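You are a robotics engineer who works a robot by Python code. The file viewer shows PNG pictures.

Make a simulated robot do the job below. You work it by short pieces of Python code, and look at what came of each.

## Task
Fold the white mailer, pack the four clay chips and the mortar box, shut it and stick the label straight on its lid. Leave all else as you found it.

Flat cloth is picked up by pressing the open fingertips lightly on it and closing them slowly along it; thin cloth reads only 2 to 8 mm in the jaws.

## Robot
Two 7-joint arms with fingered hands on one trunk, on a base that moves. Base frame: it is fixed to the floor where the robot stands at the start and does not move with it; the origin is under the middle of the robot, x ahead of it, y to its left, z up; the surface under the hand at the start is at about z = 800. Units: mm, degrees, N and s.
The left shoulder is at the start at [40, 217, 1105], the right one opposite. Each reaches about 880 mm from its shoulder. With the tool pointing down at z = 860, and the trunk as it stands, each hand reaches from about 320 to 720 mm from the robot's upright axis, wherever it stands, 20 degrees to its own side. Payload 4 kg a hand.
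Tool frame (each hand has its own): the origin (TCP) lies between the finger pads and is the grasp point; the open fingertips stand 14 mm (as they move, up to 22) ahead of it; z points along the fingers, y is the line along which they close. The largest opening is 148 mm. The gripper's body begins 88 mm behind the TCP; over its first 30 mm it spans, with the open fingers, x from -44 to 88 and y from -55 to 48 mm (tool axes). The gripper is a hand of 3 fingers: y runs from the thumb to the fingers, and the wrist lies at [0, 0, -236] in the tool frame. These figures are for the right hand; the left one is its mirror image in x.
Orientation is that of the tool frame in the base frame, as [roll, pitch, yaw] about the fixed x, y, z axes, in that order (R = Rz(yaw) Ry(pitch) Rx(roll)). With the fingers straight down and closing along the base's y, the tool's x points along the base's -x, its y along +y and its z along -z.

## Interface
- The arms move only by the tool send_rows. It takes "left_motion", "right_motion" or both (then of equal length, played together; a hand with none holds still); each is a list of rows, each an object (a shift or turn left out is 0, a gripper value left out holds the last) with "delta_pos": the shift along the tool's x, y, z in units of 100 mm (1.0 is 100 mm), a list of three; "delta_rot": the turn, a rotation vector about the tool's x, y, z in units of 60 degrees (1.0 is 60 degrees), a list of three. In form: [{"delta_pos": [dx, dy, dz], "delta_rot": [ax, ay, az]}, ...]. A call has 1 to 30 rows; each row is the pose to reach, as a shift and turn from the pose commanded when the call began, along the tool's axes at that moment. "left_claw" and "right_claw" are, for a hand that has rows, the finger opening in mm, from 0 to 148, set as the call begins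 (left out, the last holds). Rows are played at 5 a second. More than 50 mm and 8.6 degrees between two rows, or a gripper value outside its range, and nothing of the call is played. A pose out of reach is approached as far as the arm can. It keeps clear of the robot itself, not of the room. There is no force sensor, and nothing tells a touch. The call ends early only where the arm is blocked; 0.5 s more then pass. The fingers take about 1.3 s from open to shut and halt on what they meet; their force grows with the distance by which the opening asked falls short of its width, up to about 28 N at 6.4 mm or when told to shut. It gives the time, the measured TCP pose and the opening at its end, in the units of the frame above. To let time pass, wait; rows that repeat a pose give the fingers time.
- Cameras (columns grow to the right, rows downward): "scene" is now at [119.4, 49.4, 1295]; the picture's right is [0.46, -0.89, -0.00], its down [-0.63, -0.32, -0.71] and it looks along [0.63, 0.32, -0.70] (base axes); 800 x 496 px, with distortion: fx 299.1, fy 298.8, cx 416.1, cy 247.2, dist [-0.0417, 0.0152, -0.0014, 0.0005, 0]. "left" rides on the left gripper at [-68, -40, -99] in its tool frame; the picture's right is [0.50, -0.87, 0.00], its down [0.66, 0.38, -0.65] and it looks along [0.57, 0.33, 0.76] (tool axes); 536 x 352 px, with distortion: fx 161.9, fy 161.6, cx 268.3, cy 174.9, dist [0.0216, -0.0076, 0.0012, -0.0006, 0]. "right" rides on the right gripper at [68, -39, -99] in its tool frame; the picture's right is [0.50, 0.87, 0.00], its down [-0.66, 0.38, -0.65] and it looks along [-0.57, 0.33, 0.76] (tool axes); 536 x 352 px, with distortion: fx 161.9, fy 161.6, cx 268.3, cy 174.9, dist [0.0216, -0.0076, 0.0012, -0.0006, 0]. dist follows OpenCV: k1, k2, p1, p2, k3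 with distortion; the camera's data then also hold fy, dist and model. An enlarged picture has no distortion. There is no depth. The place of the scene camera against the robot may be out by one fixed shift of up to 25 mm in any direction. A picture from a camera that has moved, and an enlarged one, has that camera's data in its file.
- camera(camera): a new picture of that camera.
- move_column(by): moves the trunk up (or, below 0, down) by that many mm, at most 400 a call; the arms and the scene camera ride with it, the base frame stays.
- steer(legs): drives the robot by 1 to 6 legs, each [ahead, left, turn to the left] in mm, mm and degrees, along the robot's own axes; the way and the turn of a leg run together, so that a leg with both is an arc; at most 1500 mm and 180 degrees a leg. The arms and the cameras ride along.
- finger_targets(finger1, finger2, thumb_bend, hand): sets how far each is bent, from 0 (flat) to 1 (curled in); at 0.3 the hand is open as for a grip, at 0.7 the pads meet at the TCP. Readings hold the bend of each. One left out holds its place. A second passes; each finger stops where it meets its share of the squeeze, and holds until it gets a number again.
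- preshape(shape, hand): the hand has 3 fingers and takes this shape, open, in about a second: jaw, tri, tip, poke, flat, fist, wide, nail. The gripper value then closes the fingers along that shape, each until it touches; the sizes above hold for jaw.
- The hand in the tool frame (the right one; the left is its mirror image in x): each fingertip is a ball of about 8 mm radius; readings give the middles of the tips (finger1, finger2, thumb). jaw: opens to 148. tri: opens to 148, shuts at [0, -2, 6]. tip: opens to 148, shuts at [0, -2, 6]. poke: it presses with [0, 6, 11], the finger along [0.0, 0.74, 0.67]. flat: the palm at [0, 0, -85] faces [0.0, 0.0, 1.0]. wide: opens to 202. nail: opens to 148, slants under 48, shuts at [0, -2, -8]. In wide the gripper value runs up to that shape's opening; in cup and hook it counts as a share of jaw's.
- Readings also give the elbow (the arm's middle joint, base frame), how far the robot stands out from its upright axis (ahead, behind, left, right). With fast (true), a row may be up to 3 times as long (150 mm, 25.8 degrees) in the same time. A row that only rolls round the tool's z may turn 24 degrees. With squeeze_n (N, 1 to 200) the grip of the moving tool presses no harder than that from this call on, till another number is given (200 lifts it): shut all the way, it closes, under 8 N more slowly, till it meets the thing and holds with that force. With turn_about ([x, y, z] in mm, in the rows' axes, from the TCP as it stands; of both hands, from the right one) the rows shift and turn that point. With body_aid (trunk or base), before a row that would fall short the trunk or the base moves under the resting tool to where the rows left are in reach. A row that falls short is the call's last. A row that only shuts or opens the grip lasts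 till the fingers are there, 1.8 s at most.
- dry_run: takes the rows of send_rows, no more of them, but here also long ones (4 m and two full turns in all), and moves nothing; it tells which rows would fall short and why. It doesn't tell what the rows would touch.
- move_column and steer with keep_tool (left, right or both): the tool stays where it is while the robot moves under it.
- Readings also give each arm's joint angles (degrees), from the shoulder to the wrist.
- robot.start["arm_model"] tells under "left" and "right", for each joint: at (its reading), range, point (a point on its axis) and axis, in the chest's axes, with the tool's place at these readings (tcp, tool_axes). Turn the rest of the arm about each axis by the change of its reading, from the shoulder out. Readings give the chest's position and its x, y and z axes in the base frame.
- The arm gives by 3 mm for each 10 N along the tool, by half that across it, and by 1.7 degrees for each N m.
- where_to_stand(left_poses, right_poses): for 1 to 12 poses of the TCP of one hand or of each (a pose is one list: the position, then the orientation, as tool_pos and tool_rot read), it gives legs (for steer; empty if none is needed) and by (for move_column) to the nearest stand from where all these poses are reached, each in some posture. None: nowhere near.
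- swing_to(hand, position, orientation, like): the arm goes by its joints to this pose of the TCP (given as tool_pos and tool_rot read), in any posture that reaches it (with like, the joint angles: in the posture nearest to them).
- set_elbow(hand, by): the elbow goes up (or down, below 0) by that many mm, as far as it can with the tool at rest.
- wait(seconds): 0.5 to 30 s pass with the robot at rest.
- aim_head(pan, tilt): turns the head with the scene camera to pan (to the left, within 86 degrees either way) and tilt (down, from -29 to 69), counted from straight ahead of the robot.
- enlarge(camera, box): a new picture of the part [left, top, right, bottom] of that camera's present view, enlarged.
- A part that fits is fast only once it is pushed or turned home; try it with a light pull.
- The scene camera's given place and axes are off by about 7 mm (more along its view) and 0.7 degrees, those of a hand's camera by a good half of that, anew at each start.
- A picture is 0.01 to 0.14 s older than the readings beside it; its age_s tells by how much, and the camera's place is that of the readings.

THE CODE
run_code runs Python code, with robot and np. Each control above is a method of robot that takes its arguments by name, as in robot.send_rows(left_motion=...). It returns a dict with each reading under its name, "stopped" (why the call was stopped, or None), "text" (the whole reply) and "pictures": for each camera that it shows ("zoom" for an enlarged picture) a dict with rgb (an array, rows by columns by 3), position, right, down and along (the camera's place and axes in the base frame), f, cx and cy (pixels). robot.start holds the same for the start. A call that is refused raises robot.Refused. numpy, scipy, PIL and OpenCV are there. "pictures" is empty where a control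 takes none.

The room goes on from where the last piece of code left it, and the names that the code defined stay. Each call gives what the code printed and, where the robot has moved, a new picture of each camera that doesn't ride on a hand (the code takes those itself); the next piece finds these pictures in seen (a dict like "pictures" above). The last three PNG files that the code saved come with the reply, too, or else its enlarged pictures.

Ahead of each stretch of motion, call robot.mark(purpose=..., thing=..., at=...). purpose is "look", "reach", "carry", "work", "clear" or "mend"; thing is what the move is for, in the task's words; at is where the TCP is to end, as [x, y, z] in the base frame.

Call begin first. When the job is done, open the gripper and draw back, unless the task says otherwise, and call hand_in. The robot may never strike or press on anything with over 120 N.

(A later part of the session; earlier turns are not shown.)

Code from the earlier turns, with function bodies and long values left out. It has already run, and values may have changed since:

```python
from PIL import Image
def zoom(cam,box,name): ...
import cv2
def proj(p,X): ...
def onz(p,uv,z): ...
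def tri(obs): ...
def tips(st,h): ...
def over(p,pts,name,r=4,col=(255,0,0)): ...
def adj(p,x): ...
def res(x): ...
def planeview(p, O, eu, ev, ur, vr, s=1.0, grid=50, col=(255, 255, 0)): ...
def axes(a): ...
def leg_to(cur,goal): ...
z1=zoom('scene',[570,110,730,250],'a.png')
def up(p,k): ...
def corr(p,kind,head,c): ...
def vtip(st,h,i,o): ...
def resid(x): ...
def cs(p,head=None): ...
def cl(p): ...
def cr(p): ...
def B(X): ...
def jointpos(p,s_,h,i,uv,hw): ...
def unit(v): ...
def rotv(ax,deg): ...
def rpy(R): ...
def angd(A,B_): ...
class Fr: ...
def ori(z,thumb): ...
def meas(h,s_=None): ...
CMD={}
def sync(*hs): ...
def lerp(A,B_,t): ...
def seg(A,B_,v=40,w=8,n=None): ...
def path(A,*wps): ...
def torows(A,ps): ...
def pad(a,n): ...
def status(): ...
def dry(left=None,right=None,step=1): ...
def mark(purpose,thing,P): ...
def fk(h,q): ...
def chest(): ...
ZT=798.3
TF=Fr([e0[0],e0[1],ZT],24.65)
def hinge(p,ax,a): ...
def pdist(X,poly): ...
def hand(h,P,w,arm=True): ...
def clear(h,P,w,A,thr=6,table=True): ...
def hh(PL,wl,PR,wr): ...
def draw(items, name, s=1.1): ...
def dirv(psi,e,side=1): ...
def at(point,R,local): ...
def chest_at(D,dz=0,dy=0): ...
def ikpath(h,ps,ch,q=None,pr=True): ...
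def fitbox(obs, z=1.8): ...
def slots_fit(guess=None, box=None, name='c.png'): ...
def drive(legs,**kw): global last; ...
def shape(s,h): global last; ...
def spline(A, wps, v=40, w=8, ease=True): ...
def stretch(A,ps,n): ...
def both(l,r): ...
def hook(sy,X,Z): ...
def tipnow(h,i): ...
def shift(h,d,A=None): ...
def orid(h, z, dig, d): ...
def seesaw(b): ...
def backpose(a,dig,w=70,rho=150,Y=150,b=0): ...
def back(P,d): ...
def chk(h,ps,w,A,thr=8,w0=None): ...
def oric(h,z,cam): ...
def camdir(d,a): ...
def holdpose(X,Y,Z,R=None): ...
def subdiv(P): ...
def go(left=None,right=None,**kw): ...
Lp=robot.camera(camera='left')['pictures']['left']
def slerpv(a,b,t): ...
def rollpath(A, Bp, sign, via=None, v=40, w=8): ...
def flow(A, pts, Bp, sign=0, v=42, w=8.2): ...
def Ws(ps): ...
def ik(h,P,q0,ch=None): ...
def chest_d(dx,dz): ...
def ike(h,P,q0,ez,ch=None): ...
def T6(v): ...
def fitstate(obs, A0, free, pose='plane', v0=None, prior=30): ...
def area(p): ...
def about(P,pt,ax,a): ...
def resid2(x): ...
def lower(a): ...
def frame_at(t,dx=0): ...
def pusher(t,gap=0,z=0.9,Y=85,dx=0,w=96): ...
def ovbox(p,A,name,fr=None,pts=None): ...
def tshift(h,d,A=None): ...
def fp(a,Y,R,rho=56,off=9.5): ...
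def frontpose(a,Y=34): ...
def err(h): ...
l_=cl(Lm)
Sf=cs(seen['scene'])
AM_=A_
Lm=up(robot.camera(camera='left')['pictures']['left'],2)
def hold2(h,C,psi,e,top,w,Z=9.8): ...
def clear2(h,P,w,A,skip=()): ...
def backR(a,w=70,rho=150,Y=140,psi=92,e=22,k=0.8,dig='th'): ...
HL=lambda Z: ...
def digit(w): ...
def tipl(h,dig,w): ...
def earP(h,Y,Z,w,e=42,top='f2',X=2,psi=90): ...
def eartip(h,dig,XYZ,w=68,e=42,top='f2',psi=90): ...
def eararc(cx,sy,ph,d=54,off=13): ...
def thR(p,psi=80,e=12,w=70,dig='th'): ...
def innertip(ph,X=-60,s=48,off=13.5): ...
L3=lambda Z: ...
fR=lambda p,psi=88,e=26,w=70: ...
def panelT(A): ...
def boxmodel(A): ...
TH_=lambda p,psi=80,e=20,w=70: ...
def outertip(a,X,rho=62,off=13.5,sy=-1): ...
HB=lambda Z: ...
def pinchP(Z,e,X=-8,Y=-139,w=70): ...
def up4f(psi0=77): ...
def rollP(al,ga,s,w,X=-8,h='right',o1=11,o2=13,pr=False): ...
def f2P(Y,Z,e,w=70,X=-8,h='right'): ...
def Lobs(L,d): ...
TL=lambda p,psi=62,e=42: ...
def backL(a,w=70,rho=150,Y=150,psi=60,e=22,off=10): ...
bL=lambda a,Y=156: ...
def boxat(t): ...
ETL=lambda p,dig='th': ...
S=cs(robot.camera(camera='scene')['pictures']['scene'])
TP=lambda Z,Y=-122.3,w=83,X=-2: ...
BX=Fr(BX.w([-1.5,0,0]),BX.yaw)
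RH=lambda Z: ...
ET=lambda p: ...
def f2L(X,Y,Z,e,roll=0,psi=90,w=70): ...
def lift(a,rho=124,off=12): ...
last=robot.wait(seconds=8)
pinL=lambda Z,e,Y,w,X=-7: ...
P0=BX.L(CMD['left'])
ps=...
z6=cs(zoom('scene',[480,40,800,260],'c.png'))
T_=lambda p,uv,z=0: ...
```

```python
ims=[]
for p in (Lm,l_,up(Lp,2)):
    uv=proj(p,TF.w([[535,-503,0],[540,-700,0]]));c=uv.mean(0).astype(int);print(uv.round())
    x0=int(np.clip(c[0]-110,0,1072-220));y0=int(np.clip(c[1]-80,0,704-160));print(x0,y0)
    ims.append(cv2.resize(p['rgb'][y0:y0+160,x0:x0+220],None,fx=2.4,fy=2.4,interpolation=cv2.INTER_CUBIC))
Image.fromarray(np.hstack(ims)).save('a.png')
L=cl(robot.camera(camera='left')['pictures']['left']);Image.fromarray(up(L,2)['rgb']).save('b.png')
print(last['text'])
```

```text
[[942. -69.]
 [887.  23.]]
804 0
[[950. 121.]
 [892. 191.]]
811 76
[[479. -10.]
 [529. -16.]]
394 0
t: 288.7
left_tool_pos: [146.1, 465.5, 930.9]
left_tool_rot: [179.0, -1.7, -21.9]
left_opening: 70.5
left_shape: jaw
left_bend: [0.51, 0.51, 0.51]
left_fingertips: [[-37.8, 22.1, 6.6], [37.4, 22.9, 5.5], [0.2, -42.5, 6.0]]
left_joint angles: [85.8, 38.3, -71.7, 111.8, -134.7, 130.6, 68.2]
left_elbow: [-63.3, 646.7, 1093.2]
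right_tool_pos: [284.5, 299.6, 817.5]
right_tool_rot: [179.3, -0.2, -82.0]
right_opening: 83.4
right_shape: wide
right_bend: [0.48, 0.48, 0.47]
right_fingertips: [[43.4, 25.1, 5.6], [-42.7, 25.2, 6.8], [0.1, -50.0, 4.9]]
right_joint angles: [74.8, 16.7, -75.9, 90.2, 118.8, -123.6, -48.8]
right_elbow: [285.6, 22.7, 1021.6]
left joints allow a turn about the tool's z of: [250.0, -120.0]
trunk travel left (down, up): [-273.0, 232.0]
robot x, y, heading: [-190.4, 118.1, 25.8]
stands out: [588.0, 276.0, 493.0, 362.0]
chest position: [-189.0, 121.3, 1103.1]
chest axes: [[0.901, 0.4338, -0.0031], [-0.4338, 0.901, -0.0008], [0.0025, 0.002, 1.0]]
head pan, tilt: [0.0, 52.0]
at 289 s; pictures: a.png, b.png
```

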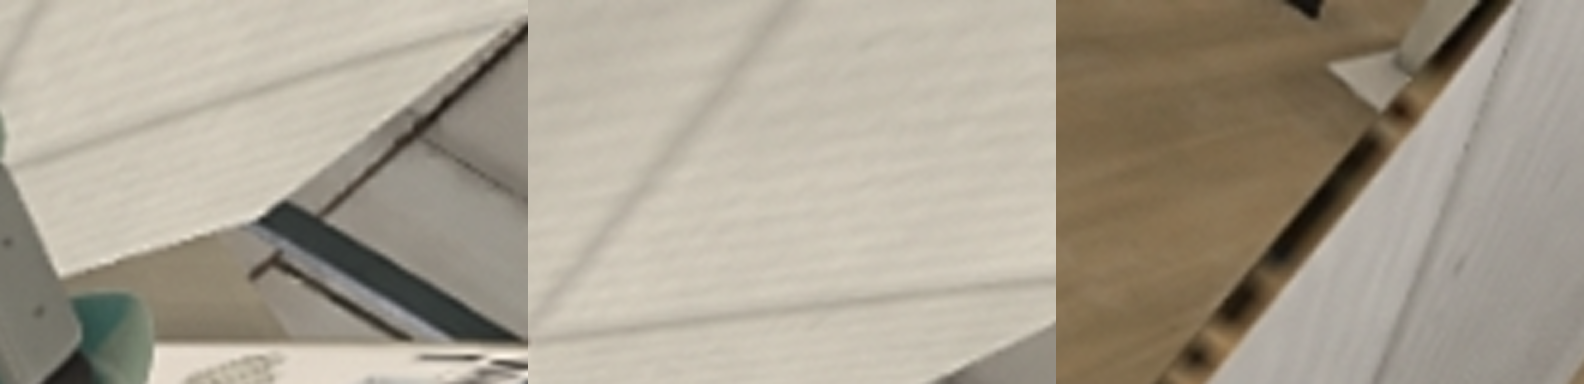

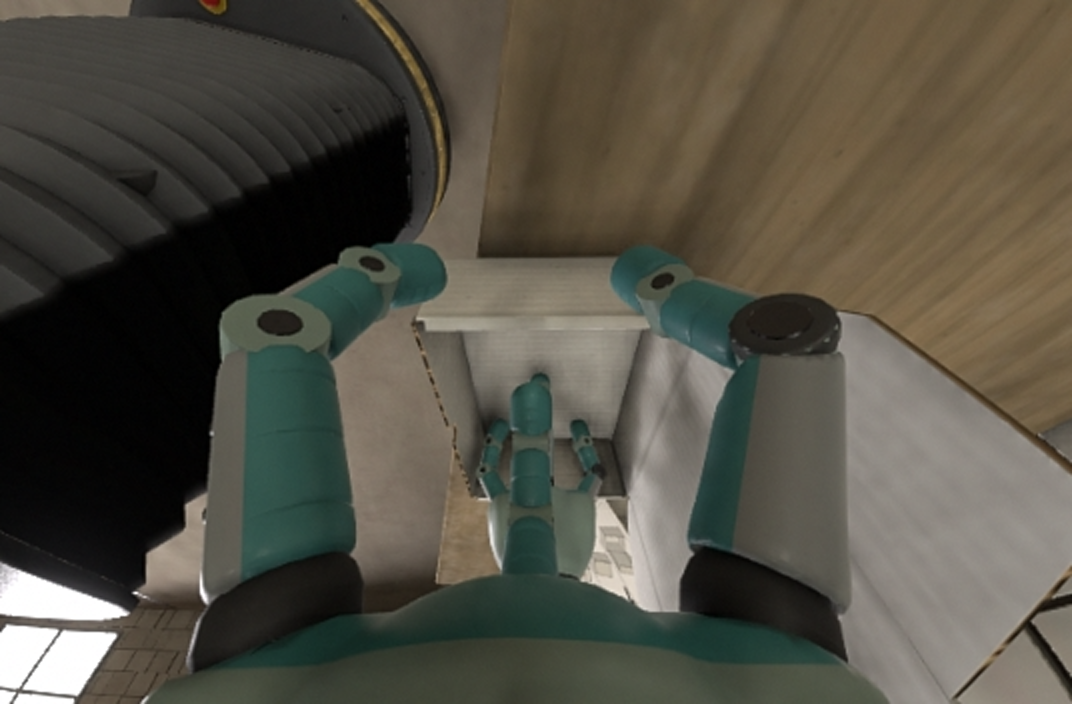

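```python
import inspect
status()
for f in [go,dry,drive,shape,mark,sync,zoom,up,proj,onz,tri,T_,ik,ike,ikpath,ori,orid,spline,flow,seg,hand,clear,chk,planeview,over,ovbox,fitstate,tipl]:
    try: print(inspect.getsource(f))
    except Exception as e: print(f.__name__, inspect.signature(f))
```

```text
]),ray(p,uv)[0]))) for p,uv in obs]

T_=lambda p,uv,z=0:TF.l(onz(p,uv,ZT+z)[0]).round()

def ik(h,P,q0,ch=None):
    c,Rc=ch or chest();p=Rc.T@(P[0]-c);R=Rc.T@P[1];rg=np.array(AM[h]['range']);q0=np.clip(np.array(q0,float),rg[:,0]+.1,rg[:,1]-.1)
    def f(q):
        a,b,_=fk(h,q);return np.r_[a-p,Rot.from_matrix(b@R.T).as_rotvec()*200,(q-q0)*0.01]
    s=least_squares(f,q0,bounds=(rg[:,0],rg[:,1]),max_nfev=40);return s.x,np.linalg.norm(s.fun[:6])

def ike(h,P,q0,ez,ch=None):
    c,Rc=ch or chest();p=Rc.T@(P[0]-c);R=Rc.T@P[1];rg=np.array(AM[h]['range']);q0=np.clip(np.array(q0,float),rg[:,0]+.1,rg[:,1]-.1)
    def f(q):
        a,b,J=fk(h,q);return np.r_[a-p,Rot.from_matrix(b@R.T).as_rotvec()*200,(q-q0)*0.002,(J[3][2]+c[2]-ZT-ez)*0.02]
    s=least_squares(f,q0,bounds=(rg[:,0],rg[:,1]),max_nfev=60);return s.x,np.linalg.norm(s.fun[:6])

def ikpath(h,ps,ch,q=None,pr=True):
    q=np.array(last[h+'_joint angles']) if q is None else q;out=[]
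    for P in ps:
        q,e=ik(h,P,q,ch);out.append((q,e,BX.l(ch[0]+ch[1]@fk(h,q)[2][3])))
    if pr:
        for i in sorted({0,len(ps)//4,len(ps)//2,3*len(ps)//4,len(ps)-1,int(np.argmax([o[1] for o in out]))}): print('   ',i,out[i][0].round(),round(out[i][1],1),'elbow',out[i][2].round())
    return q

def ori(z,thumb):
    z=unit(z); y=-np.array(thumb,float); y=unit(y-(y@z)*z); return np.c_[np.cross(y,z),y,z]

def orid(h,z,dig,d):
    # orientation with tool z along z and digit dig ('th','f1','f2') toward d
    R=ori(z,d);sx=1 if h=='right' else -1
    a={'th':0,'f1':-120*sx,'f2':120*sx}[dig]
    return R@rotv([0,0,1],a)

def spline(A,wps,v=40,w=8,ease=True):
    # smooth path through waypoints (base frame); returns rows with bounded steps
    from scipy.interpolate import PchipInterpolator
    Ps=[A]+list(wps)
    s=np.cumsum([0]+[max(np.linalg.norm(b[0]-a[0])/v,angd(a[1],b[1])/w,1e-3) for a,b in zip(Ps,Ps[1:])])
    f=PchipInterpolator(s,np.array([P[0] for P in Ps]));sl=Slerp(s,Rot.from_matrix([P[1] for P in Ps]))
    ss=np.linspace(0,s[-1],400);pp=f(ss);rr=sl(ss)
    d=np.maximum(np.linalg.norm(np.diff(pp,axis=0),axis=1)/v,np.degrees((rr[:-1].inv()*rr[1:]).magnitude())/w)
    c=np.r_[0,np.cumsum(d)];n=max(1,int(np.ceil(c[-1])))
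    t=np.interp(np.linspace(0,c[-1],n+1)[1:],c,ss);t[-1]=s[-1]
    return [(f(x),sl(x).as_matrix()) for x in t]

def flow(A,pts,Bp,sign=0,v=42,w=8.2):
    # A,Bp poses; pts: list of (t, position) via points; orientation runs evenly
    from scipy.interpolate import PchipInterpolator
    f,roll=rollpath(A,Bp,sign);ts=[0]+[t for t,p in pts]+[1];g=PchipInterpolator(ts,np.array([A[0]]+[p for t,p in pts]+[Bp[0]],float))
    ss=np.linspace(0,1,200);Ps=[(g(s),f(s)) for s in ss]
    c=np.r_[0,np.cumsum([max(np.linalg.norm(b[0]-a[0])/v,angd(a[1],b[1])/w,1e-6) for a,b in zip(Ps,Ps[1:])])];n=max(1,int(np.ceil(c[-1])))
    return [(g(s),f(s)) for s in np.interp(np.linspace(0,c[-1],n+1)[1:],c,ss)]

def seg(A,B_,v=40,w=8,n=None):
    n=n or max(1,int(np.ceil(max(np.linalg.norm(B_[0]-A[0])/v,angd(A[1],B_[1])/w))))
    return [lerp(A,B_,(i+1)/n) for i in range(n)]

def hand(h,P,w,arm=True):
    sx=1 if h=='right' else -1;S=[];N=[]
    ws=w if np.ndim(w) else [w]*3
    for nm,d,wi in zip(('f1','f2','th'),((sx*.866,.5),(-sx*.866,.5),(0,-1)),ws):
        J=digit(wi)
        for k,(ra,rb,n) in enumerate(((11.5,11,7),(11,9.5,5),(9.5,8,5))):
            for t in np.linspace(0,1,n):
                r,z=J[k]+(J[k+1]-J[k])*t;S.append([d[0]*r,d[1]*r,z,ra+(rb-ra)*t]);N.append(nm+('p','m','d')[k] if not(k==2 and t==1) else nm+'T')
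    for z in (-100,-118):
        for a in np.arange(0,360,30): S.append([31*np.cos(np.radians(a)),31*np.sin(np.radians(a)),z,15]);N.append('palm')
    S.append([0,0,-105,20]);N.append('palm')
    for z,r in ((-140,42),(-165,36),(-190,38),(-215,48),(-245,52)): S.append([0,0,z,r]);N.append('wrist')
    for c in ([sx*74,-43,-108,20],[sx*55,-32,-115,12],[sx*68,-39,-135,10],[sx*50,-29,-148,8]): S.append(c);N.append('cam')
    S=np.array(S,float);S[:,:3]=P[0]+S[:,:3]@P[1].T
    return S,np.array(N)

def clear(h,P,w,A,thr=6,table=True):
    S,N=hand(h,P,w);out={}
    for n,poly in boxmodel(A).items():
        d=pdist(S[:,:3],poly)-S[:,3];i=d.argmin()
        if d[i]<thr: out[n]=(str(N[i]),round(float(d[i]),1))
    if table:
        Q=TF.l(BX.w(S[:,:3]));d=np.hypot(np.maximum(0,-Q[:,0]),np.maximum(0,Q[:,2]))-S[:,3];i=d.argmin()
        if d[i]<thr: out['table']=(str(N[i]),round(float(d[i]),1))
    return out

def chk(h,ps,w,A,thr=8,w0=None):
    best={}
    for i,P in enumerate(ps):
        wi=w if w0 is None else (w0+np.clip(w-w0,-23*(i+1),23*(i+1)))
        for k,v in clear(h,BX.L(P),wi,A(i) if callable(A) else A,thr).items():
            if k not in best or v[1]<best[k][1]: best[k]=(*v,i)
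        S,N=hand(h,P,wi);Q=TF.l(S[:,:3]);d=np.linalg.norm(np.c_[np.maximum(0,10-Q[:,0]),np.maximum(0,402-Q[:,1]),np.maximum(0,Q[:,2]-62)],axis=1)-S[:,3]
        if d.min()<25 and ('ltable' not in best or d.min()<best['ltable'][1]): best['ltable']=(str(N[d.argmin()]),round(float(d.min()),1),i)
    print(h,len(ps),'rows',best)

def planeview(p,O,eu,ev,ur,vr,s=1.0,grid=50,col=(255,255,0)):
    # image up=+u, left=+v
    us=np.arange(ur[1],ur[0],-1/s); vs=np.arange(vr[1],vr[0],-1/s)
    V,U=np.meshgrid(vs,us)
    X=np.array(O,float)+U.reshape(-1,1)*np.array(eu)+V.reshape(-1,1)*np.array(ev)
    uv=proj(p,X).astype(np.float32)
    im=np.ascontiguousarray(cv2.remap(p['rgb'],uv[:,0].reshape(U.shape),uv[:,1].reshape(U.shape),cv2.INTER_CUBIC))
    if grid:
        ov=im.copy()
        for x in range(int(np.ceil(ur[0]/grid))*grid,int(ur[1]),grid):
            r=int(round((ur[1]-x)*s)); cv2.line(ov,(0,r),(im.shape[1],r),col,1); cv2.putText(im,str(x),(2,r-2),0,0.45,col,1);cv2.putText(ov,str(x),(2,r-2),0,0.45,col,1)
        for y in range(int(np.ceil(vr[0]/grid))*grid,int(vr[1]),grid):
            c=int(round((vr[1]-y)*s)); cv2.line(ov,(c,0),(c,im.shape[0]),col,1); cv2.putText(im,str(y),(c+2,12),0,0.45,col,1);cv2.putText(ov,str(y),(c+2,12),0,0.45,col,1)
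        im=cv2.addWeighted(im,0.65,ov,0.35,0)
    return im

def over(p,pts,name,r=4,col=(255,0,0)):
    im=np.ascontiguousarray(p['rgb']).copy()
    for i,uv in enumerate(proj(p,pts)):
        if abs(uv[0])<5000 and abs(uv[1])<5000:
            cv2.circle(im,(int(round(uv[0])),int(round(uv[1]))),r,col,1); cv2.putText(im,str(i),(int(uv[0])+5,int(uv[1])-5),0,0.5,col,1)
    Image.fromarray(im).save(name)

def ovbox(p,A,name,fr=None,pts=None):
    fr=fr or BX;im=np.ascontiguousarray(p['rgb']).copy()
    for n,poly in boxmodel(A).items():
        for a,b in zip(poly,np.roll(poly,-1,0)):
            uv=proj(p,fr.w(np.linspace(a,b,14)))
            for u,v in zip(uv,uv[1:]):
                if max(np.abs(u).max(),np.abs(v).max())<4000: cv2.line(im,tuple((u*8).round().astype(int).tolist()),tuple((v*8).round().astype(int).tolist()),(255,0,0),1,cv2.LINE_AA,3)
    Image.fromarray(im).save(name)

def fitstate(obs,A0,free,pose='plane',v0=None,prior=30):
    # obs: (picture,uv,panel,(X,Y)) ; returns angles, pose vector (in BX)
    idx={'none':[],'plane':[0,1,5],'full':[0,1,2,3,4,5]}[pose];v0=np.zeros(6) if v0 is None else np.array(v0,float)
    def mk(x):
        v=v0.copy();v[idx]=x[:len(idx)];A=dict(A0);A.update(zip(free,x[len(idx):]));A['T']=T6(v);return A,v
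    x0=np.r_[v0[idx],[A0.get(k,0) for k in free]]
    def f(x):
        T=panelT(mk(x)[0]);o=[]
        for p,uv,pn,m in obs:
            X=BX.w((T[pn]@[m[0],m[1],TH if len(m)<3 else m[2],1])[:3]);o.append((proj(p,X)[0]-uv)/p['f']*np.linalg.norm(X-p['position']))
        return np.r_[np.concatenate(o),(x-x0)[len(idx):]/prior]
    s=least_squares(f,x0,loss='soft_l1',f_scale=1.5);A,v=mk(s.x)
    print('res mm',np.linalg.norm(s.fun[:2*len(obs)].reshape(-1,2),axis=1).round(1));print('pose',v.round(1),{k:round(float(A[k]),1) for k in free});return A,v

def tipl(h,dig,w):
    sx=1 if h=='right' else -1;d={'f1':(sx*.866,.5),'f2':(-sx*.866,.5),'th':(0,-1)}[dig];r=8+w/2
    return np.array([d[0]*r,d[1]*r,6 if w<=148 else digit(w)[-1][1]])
at 289 s; pictures: none, as the robot has not moved
```

```python
status()
```

```text
left box [-12.7 160.4 132.6] err [-0.7 -0.8  0.3] rot err 0.1 open 70.5 q [  86.   38.  -72.  112. -135.  131.   68.] elb [-65. 432. 295.]
right box [ -6.3 -55.5  19.2] err [-0.3 -0.3  7.2] rot err 0.7 open 83.4 q [  75.   17.  -76.   90.  119. -124.  -49.] elb [-177. -274.  223.]
at 289 s; pictures: none, as the robot has not moved
```

```python
S0=robot.camera(camera='scene')['pictures']['scene'];L0=robot.camera(camera='left')['pictures']['left'];R0=robot.camera(camera='right')['pictures']['right']
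for n,p in (('s',S0),('l',L0),('r',R0)):
    Image.fromarray(p['rgb']).resize((p['rgb'].shape[1]*2,p['rgb'].shape[0]*2),Image.BICUBIC).save(n+'.png')
print(last['text'][:3000])
```

```text
t: 288.7
left_tool_pos: [146.1, 465.5, 930.9]
left_tool_rot: [179.0, -1.7, -21.9]
left_opening: 70.5
left_shape: jaw
left_bend: [0.51, 0.51, 0.51]
left_fingertips: [[-37.8, 22.1, 6.6], [37.4, 22.9, 5.5], [0.2, -42.5, 6.0]]
left_joint angles: [85.8, 38.3, -71.7, 111.8, -134.7, 130.6, 68.2]
left_elbow: [-63.3, 646.7, 1093.2]
right_tool_pos: [284.5, 299.6, 817.5]
right_tool_rot: [179.3, -0.2, -82.0]
right_opening: 83.4
right_shape: wide
right_bend: [0.48, 0.48, 0.47]
right_fingertips: [[43.4, 25.1, 5.6], [-42.7, 25.2, 6.8], [0.1, -50.0, 4.9]]
right_joint angles: [74.8, 16.7, -75.9, 90.2, 118.8, -123.6, -48.8]
right_elbow: [285.6, 22.7, 1021.6]
left joints allow a turn about the tool's z of: [250.0, -120.0]
trunk travel left (down, up): [-273.0, 232.0]
robot x, y, heading: [-190.4, 118.1, 25.8]
stands out: [588.0, 276.0, 493.0, 362.0]
chest position: [-189.0, 121.3, 1103.1]
chest axes: [[0.901, 0.4338, -0.0031], [-0.4338, 0.901, -0.0008], [0.0025, 0.002, 1.0]]
head pan, tilt: [0.0, 52.0]
at 289 s; pictures: s.png, l.png, r.png
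```

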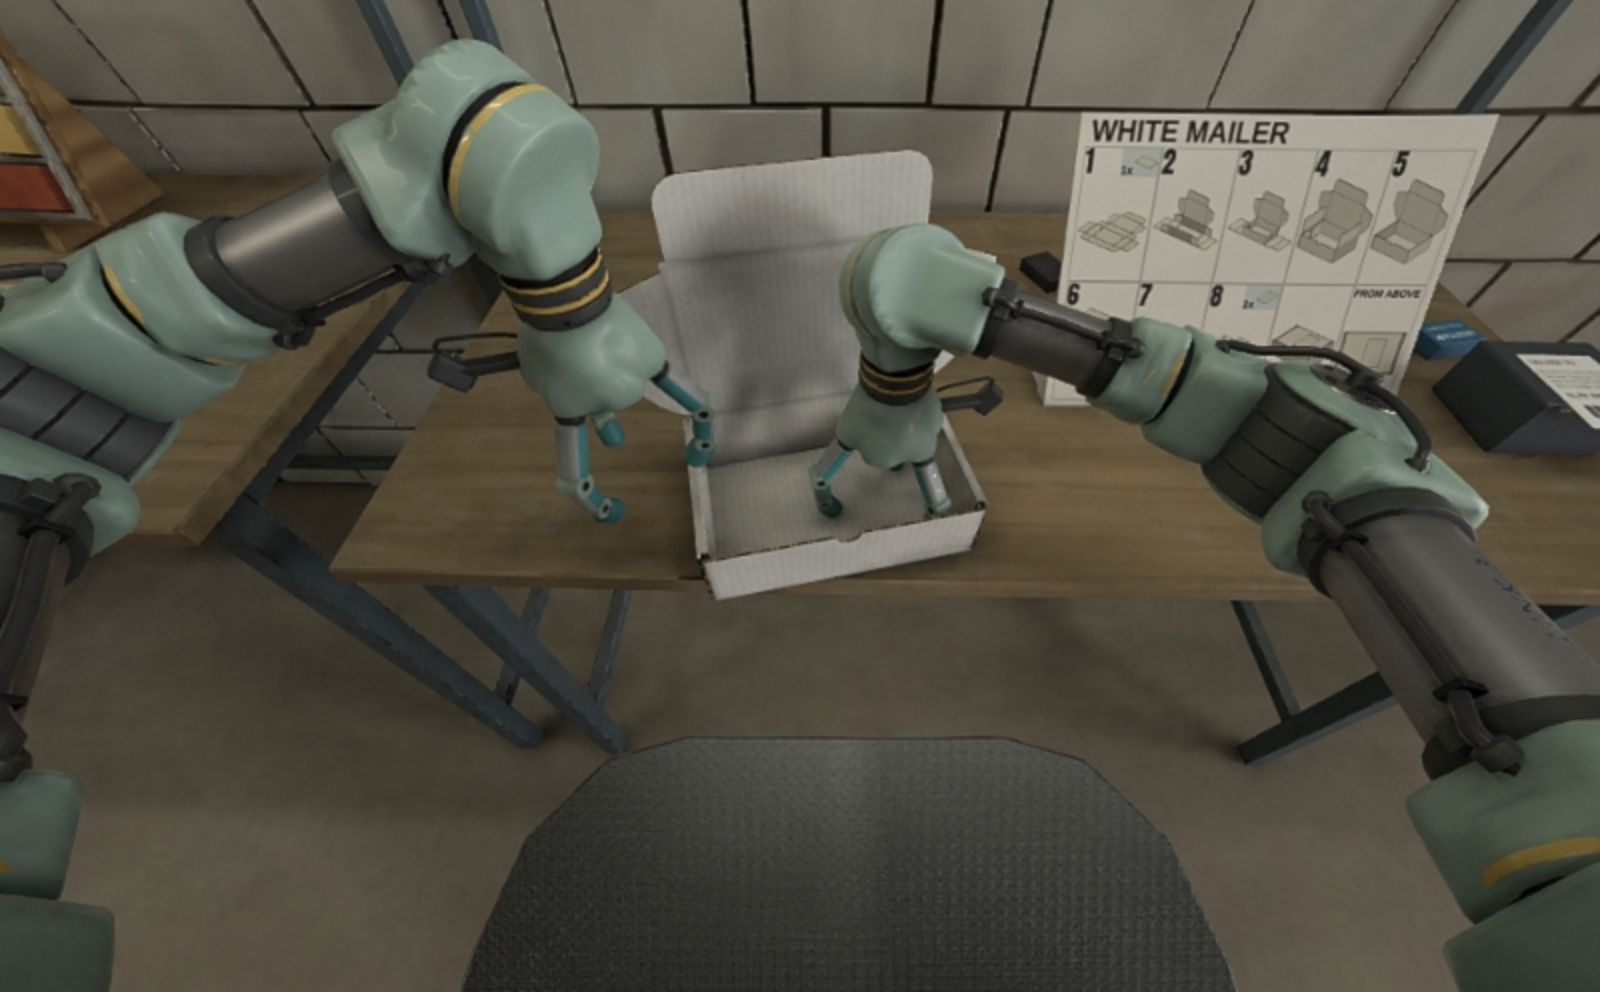

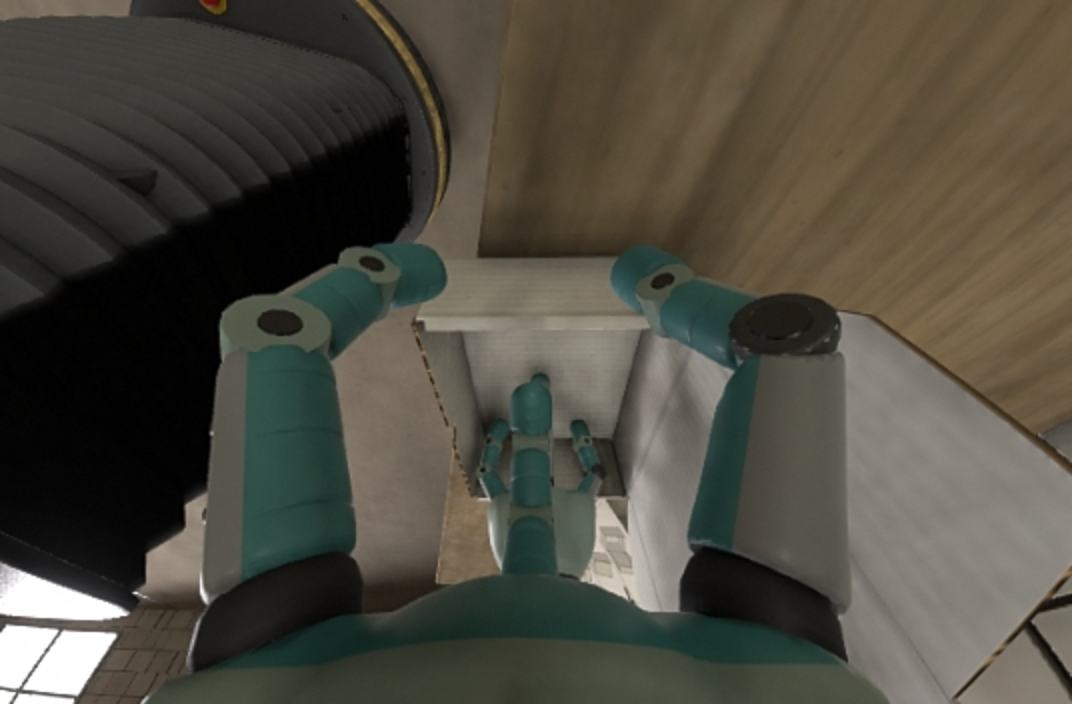

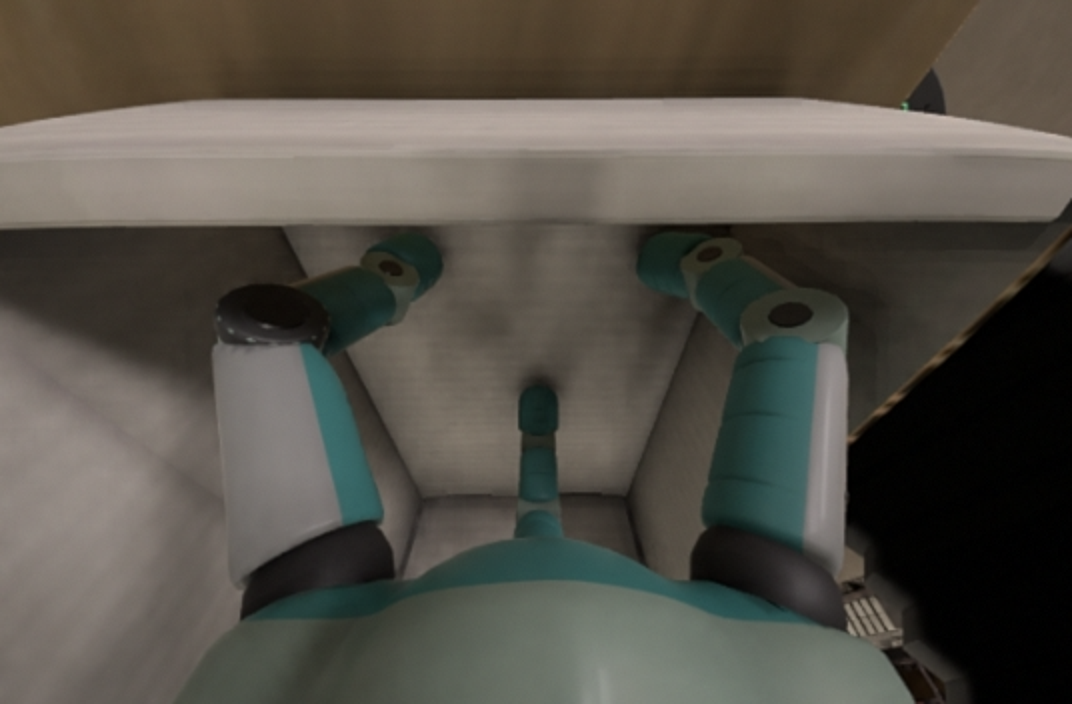

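```python
p=robot.start['pictures']['scene'];Image.fromarray(up(p,2)['rgb']).save('s.png')
pics={k:v for k,v in globals().items() if isinstance(v,dict) and 'rgb' in v and 'position' in v}
for k,v in pics.items():
    o=TF.l(np.array(v['position']));a=np.array(v['along']);
    uv=proj(v,TF.w([[450,-1400,-798],[550,-700,0]]))
    H,W=v['rgb'].shape[:2]
    ins=[(0<u[0]<W and 0<u[1]<H) for u in uv]
    if any(ins): print(k,v['rgb'].shape[:2],o.round(),ins,uv.round())
print(robot.start['text'][:2500])
```

```text
p (496, 800) [-163. -413.  497.] [np.True_, np.True_] [[641. 362.]
 [528. 198.]]
S0 (496, 800) [-297. -218.  483.] [np.True_, np.True_] [[656. 290.]
 [580. 127.]]
L0 (352, 536) [ 16.  34. 229.] [np.True_, np.True_] [[277. 211.]
 [346. 277.]]
S (496, 800) [-288.  114.  491.] [np.True_, np.True_] [[725. 296.]
 [689. 135.]]
S1 (496, 800) [-171.    4.  483.] [np.True_, np.True_] [[714. 312.]
 [672. 152.]]
z1 (499, 800) [-171.    4.  483.] [np.False_, np.True_] [[633. 722.]
 [479. 151.]]
Lp (352, 536) [ 96. 224. 250.] [np.True_, np.False_] [[275.  95.]
 [263. -10.]]
zS (499, 800) [-350.   -0.  481.] [np.False_, np.True_] [[276. 828.]
 [ 87. 233.]]
Lm (704, 1072) [ 82. 178. 121.] [np.True_, np.True_] [[622.  67.]
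 [893.  16.]]
l_ (704, 1072) [ 87. 131. 102.] [np.True_, np.True_] [[645. 189.]
 [897. 187.]]
Sf (496, 800) [-412.    3.  488.] [np.True_, np.True_] [[689. 274.]
 [635. 114.]]
L (352, 536) [ 16.  31. 227.] [np.True_, np.True_] [[276. 212.]
 [346. 277.]]
Lw (704, 1072) [-94.  92.  45.] [np.True_, np.True_] [[619.  21.]
 [609. 273.]]
z6 (499, 800) [-283. -212.  491.] [np.False_, np.True_] [[445. 580.]
 [269. 217.]]
t: 0.0
left_tool_pos: [364.8, 267.7, 1004.2]
left_tool_rot: [-179.9, 0.0, 179.9]
left_opening: 147.8
left_shape: jaw
left_bend: [0.3, 0.3, 0.3]
left_fingertips: [[-71.2, 41.7, 5.9], [71.3, 41.4, 5.5], [0.0, -82.8, 5.7]]
left_joint angles: [102.3, 58.0, -75.9, 126.5, -118.9, 133.2, -67.1]
left_elbow: [252.4, 512.8, 1159.8]
right_tool_pos: [448.1, -55.4, 1037.3]
right_tool_rot: [-179.9, 0.0, 179.9]
right_opening: 147.7
right_shape: jaw
right_bend: [0.3, 0.3, 0.3]
right_fingertips: [[70.8, 41.6, 5.8], [-71.1, 41.6, 5.7], [0.1, -82.3, 6.2]]
right_joint angles: [108.7, 21.3, -84.1, 99.5, -113.4, 123.1, 128.0]
right_elbow: [369.9, -323.2, 1219.2]
trunk travel left (down, up): [-275.0, 231.0]
robot x, y, heading: [-0.8, 0.1, -0.0]
stands out: [532.0, 276.0, 581.0, 381.0]
chest position: [4.8, 1.2, 1104.2]
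chest axes: [[1.0, 0.0, -0.0043], [0.0, 1.0, -0.0011], [0.0043, 0.0011, 1.0]]
head pan, tilt: [27.1, 44.4]
at 289 s; pictures: s.png
```

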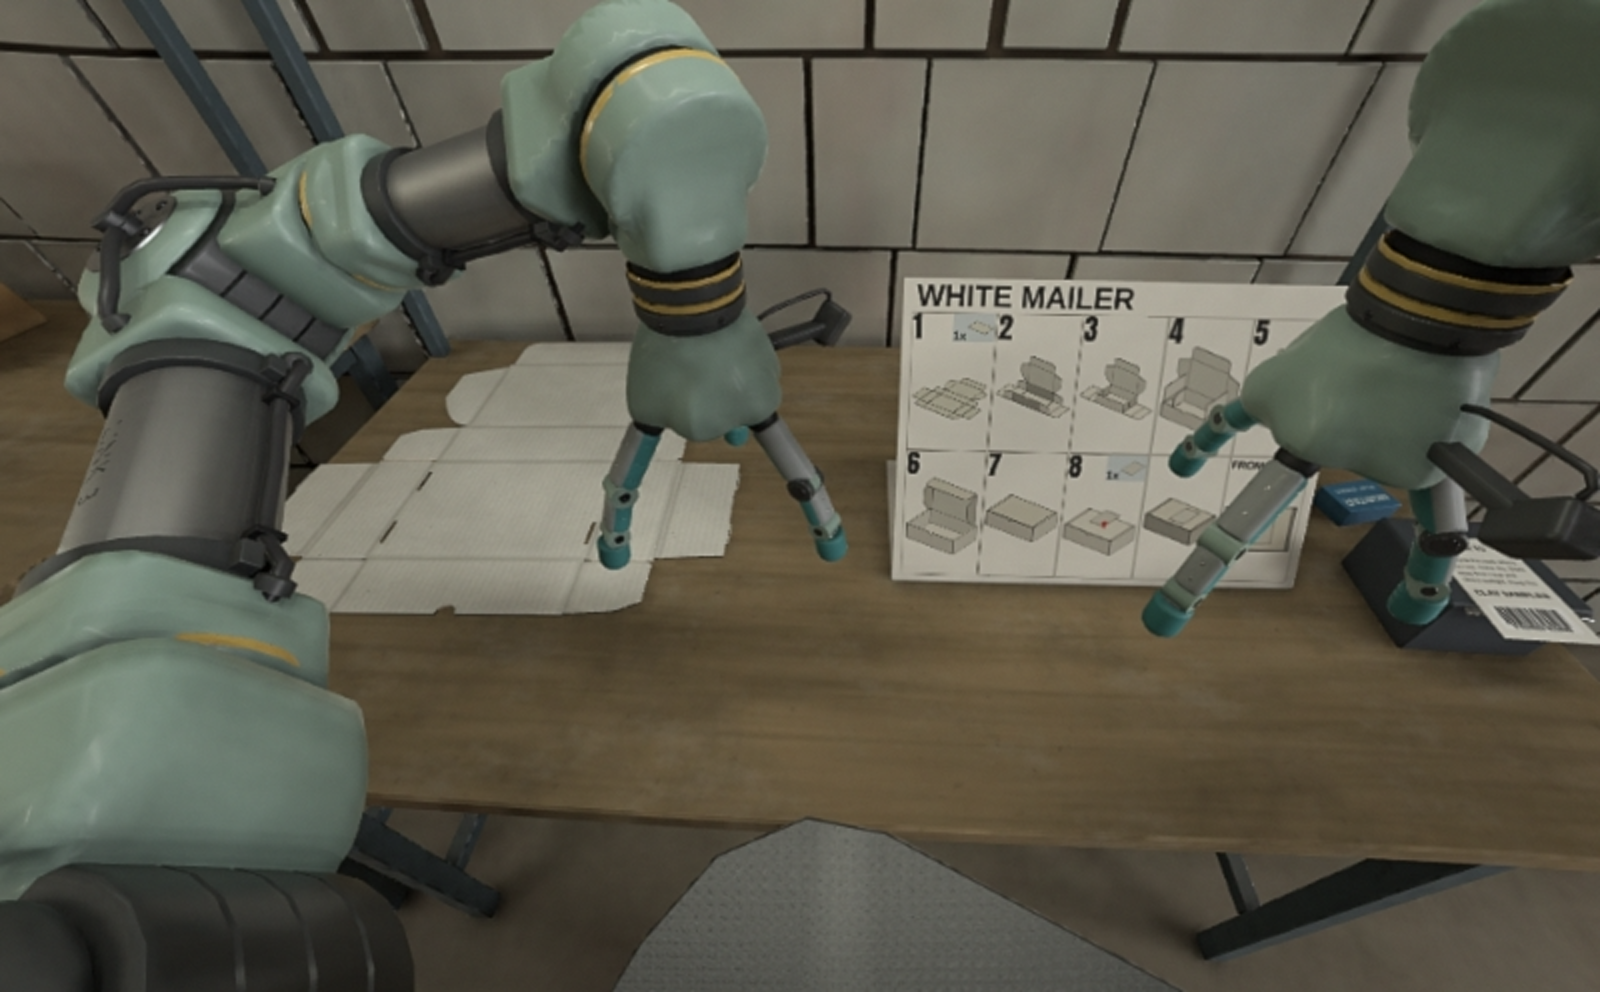

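```python
Image.fromarray(up(S,2)['rgb']).save('a.png');Image.fromarray(up(z1,2)['rgb']).save('b.png');Image.fromarray(up(Sf,2)['rgb']).save('c.png')
print(list(robot.start['pictures'].keys()))
```

```text
['scene', 'right', 'left']
at 289 s; pictures: a.png, b.png, c.png
```

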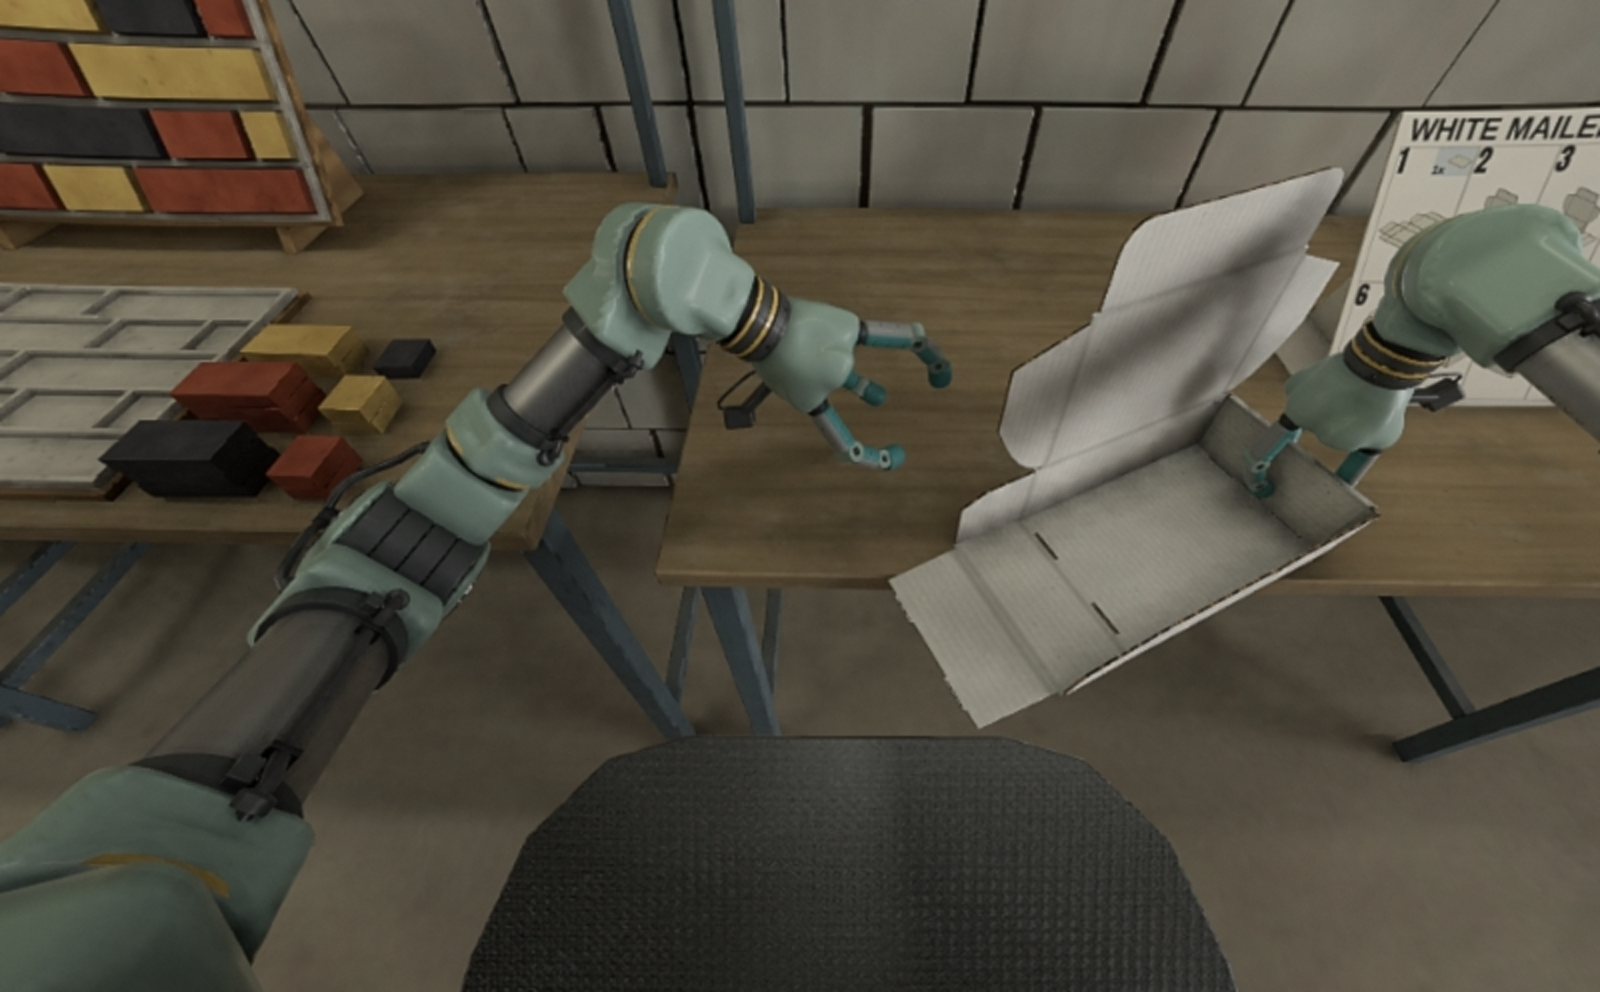

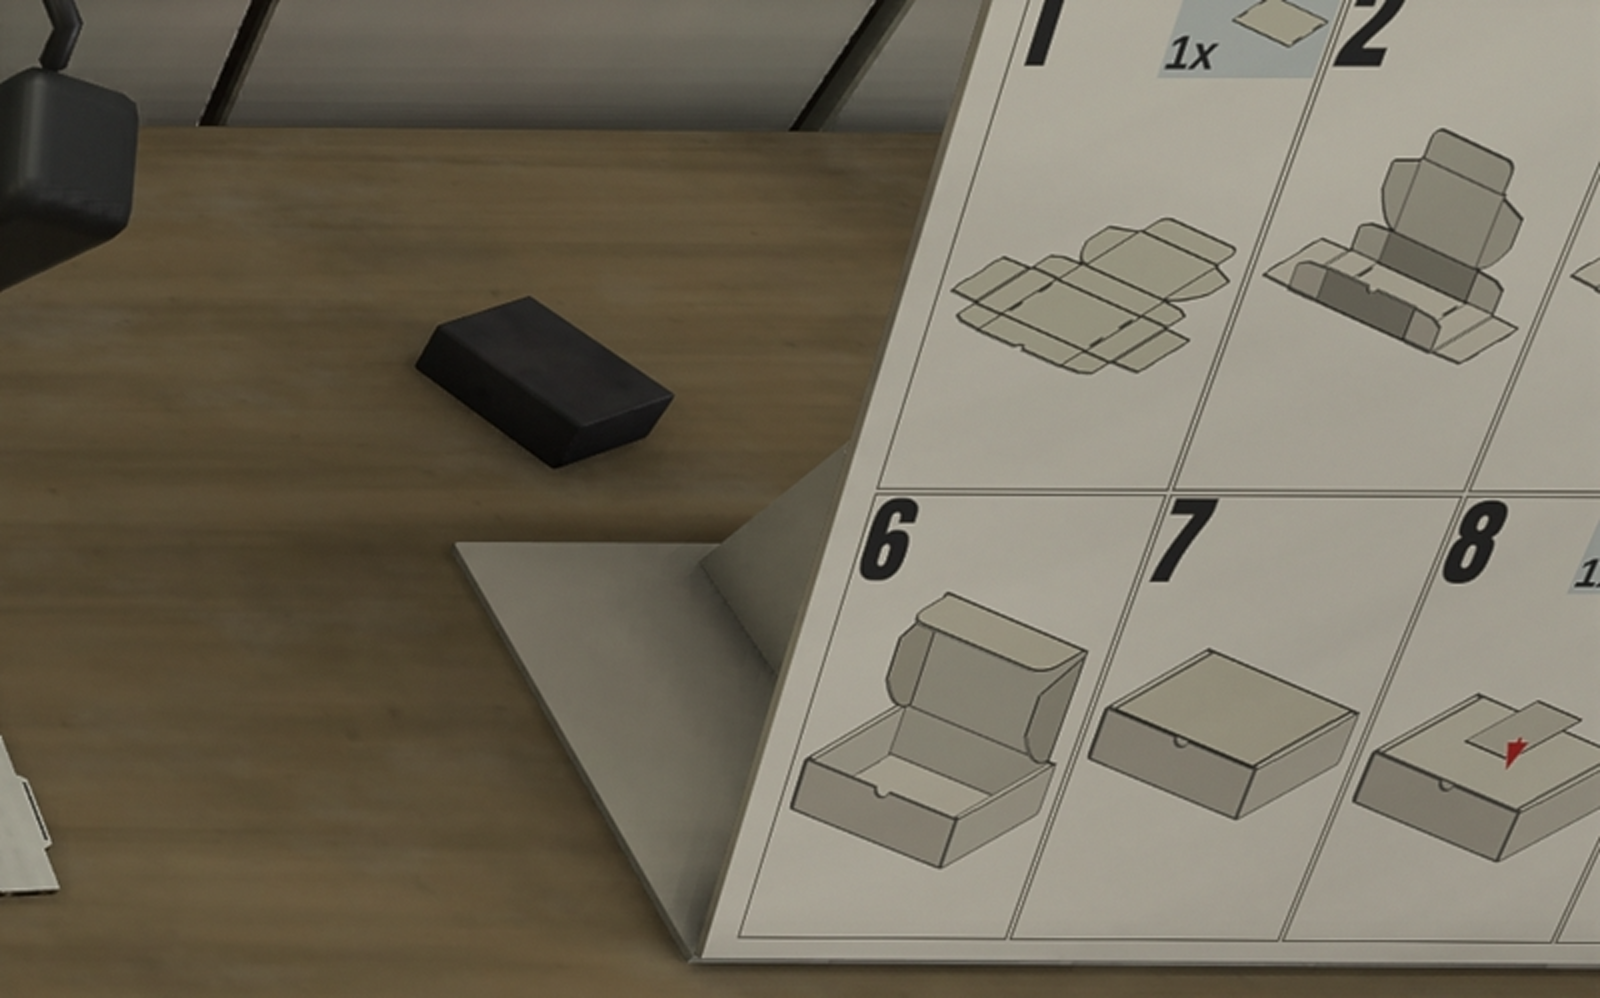

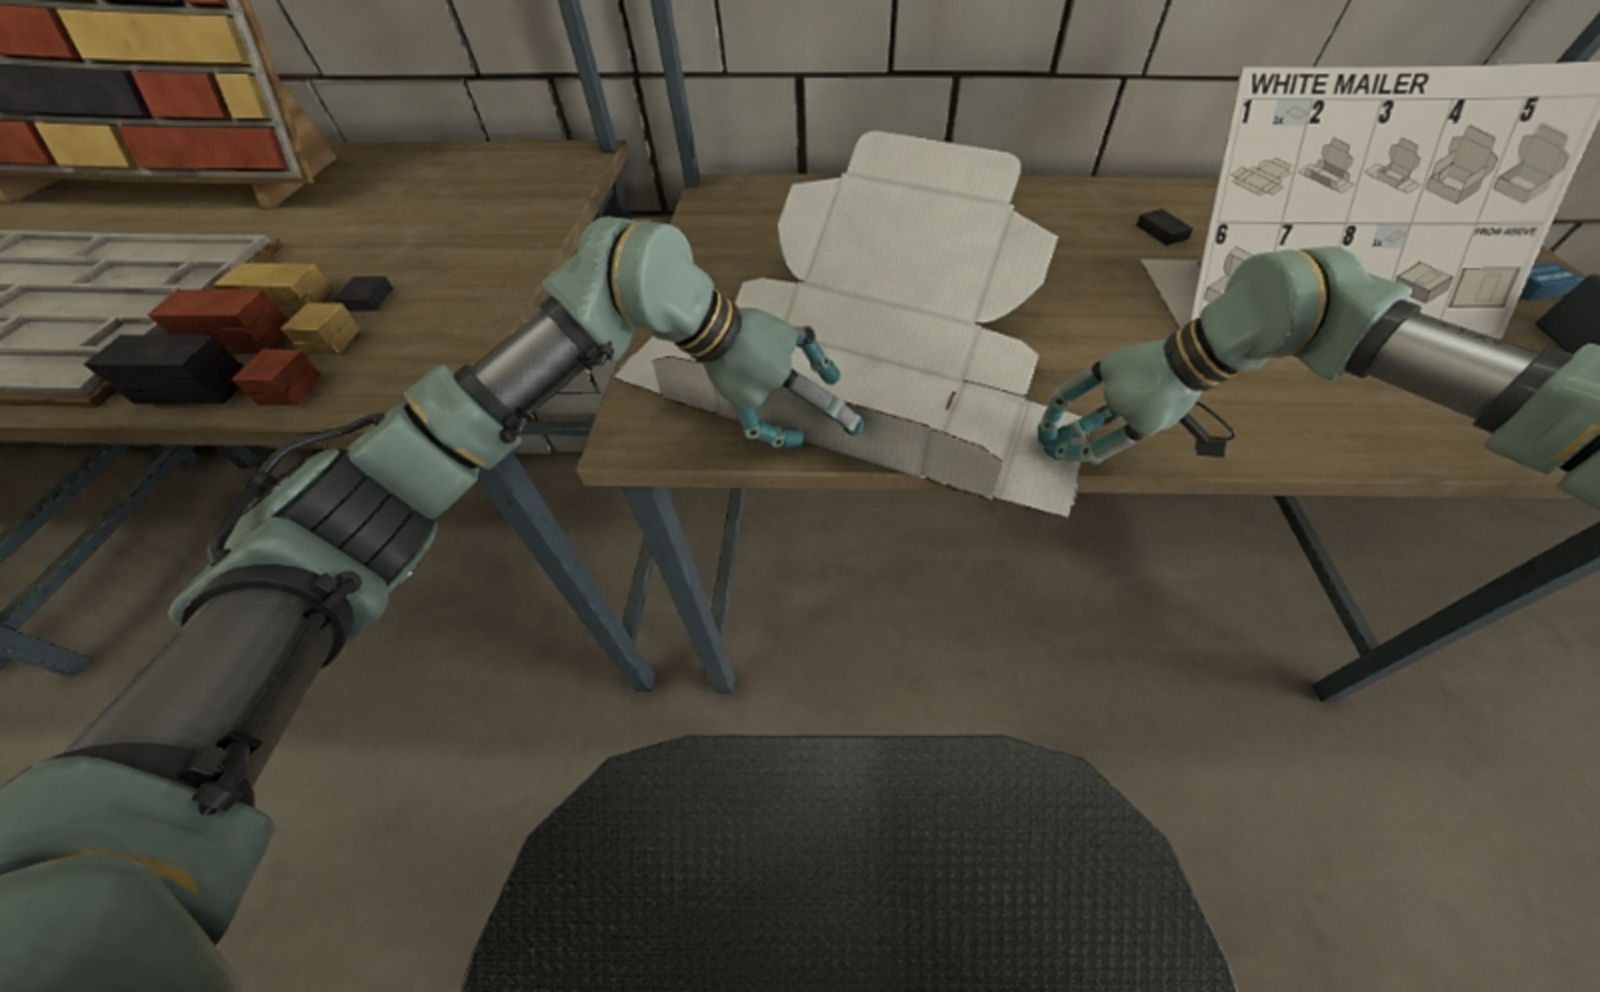

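```python
Image.fromarray(up(robot.start['pictures']['right'],2)['rgb']).save('a.png');Image.fromarray(up(robot.start['pictures']['left'],2)['rgb']).save('b.png')
print([k for k in pics]); 
import json;print(json.dumps(robot.start['arm_model']['right'])[:1800])
```

```text
['p', 'S0', 'L0', 'R0', 'pa', 'pb', 'pc', 'zA', 'zB', 'zC', 'zz', 'S', 'S1', 'L1', 'R1', 'z1', 'zL', 'zR', 'zT', 'rz', 'zE', 'L0u', 'zF', 'Rp', 'pz', 'Lp', 'zS', 'zM', 'zM2', 'Lm', 'Rm_', 's_', 'l_', 'r_', 'Sf', 'zN', 's2', 'R_a', 'z', 'L', 'Rr', 'z2', 'z3', 'z4', 'z5', 'Lw', 'z6']
{"at": [108.68, 21.35, -84.11, 99.46, -113.38, 123.15, 128.0], "range": [[-66.0, 170.0], [-23.0, 147.0], [-147.0, 147.0], [2.0, 144.0], [-164.0, 164.0], [-164.0, 164.0], [-172.0, 172.0]], "point": [[35.3, -147.6, 0.8], [35.3, -217.7, 0.7], [131.8, -257.7, 33.8], [366.4, -323.0, 117.4], [408.3, -242.7, 141.9], [438.6, -58.8, 172.7], [438.9, -58.7, 117.7]], "axis": [[0.0, -1.0, -0.0011], [0.3243, 0.001, -0.9459], [0.881, -0.3644, 0.3017], [-0.358, -0.0966, 0.9287], [0.1603, 0.9735, 0.163], [-0.528, 0.6848, -0.5023], [0.0068, 0.0022, -1.0]], "slides": [false, false, false, false, false, false, false], "tcp": [440.2, -58.3, -63.0], "tool_axes": [[-1.0, 0.0025, -0.0067], [0.0025, 1.0, 0.0022], [0.0068, 0.0022, -1.0]]}
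at 289 s; pictures: a.png, b.png
```

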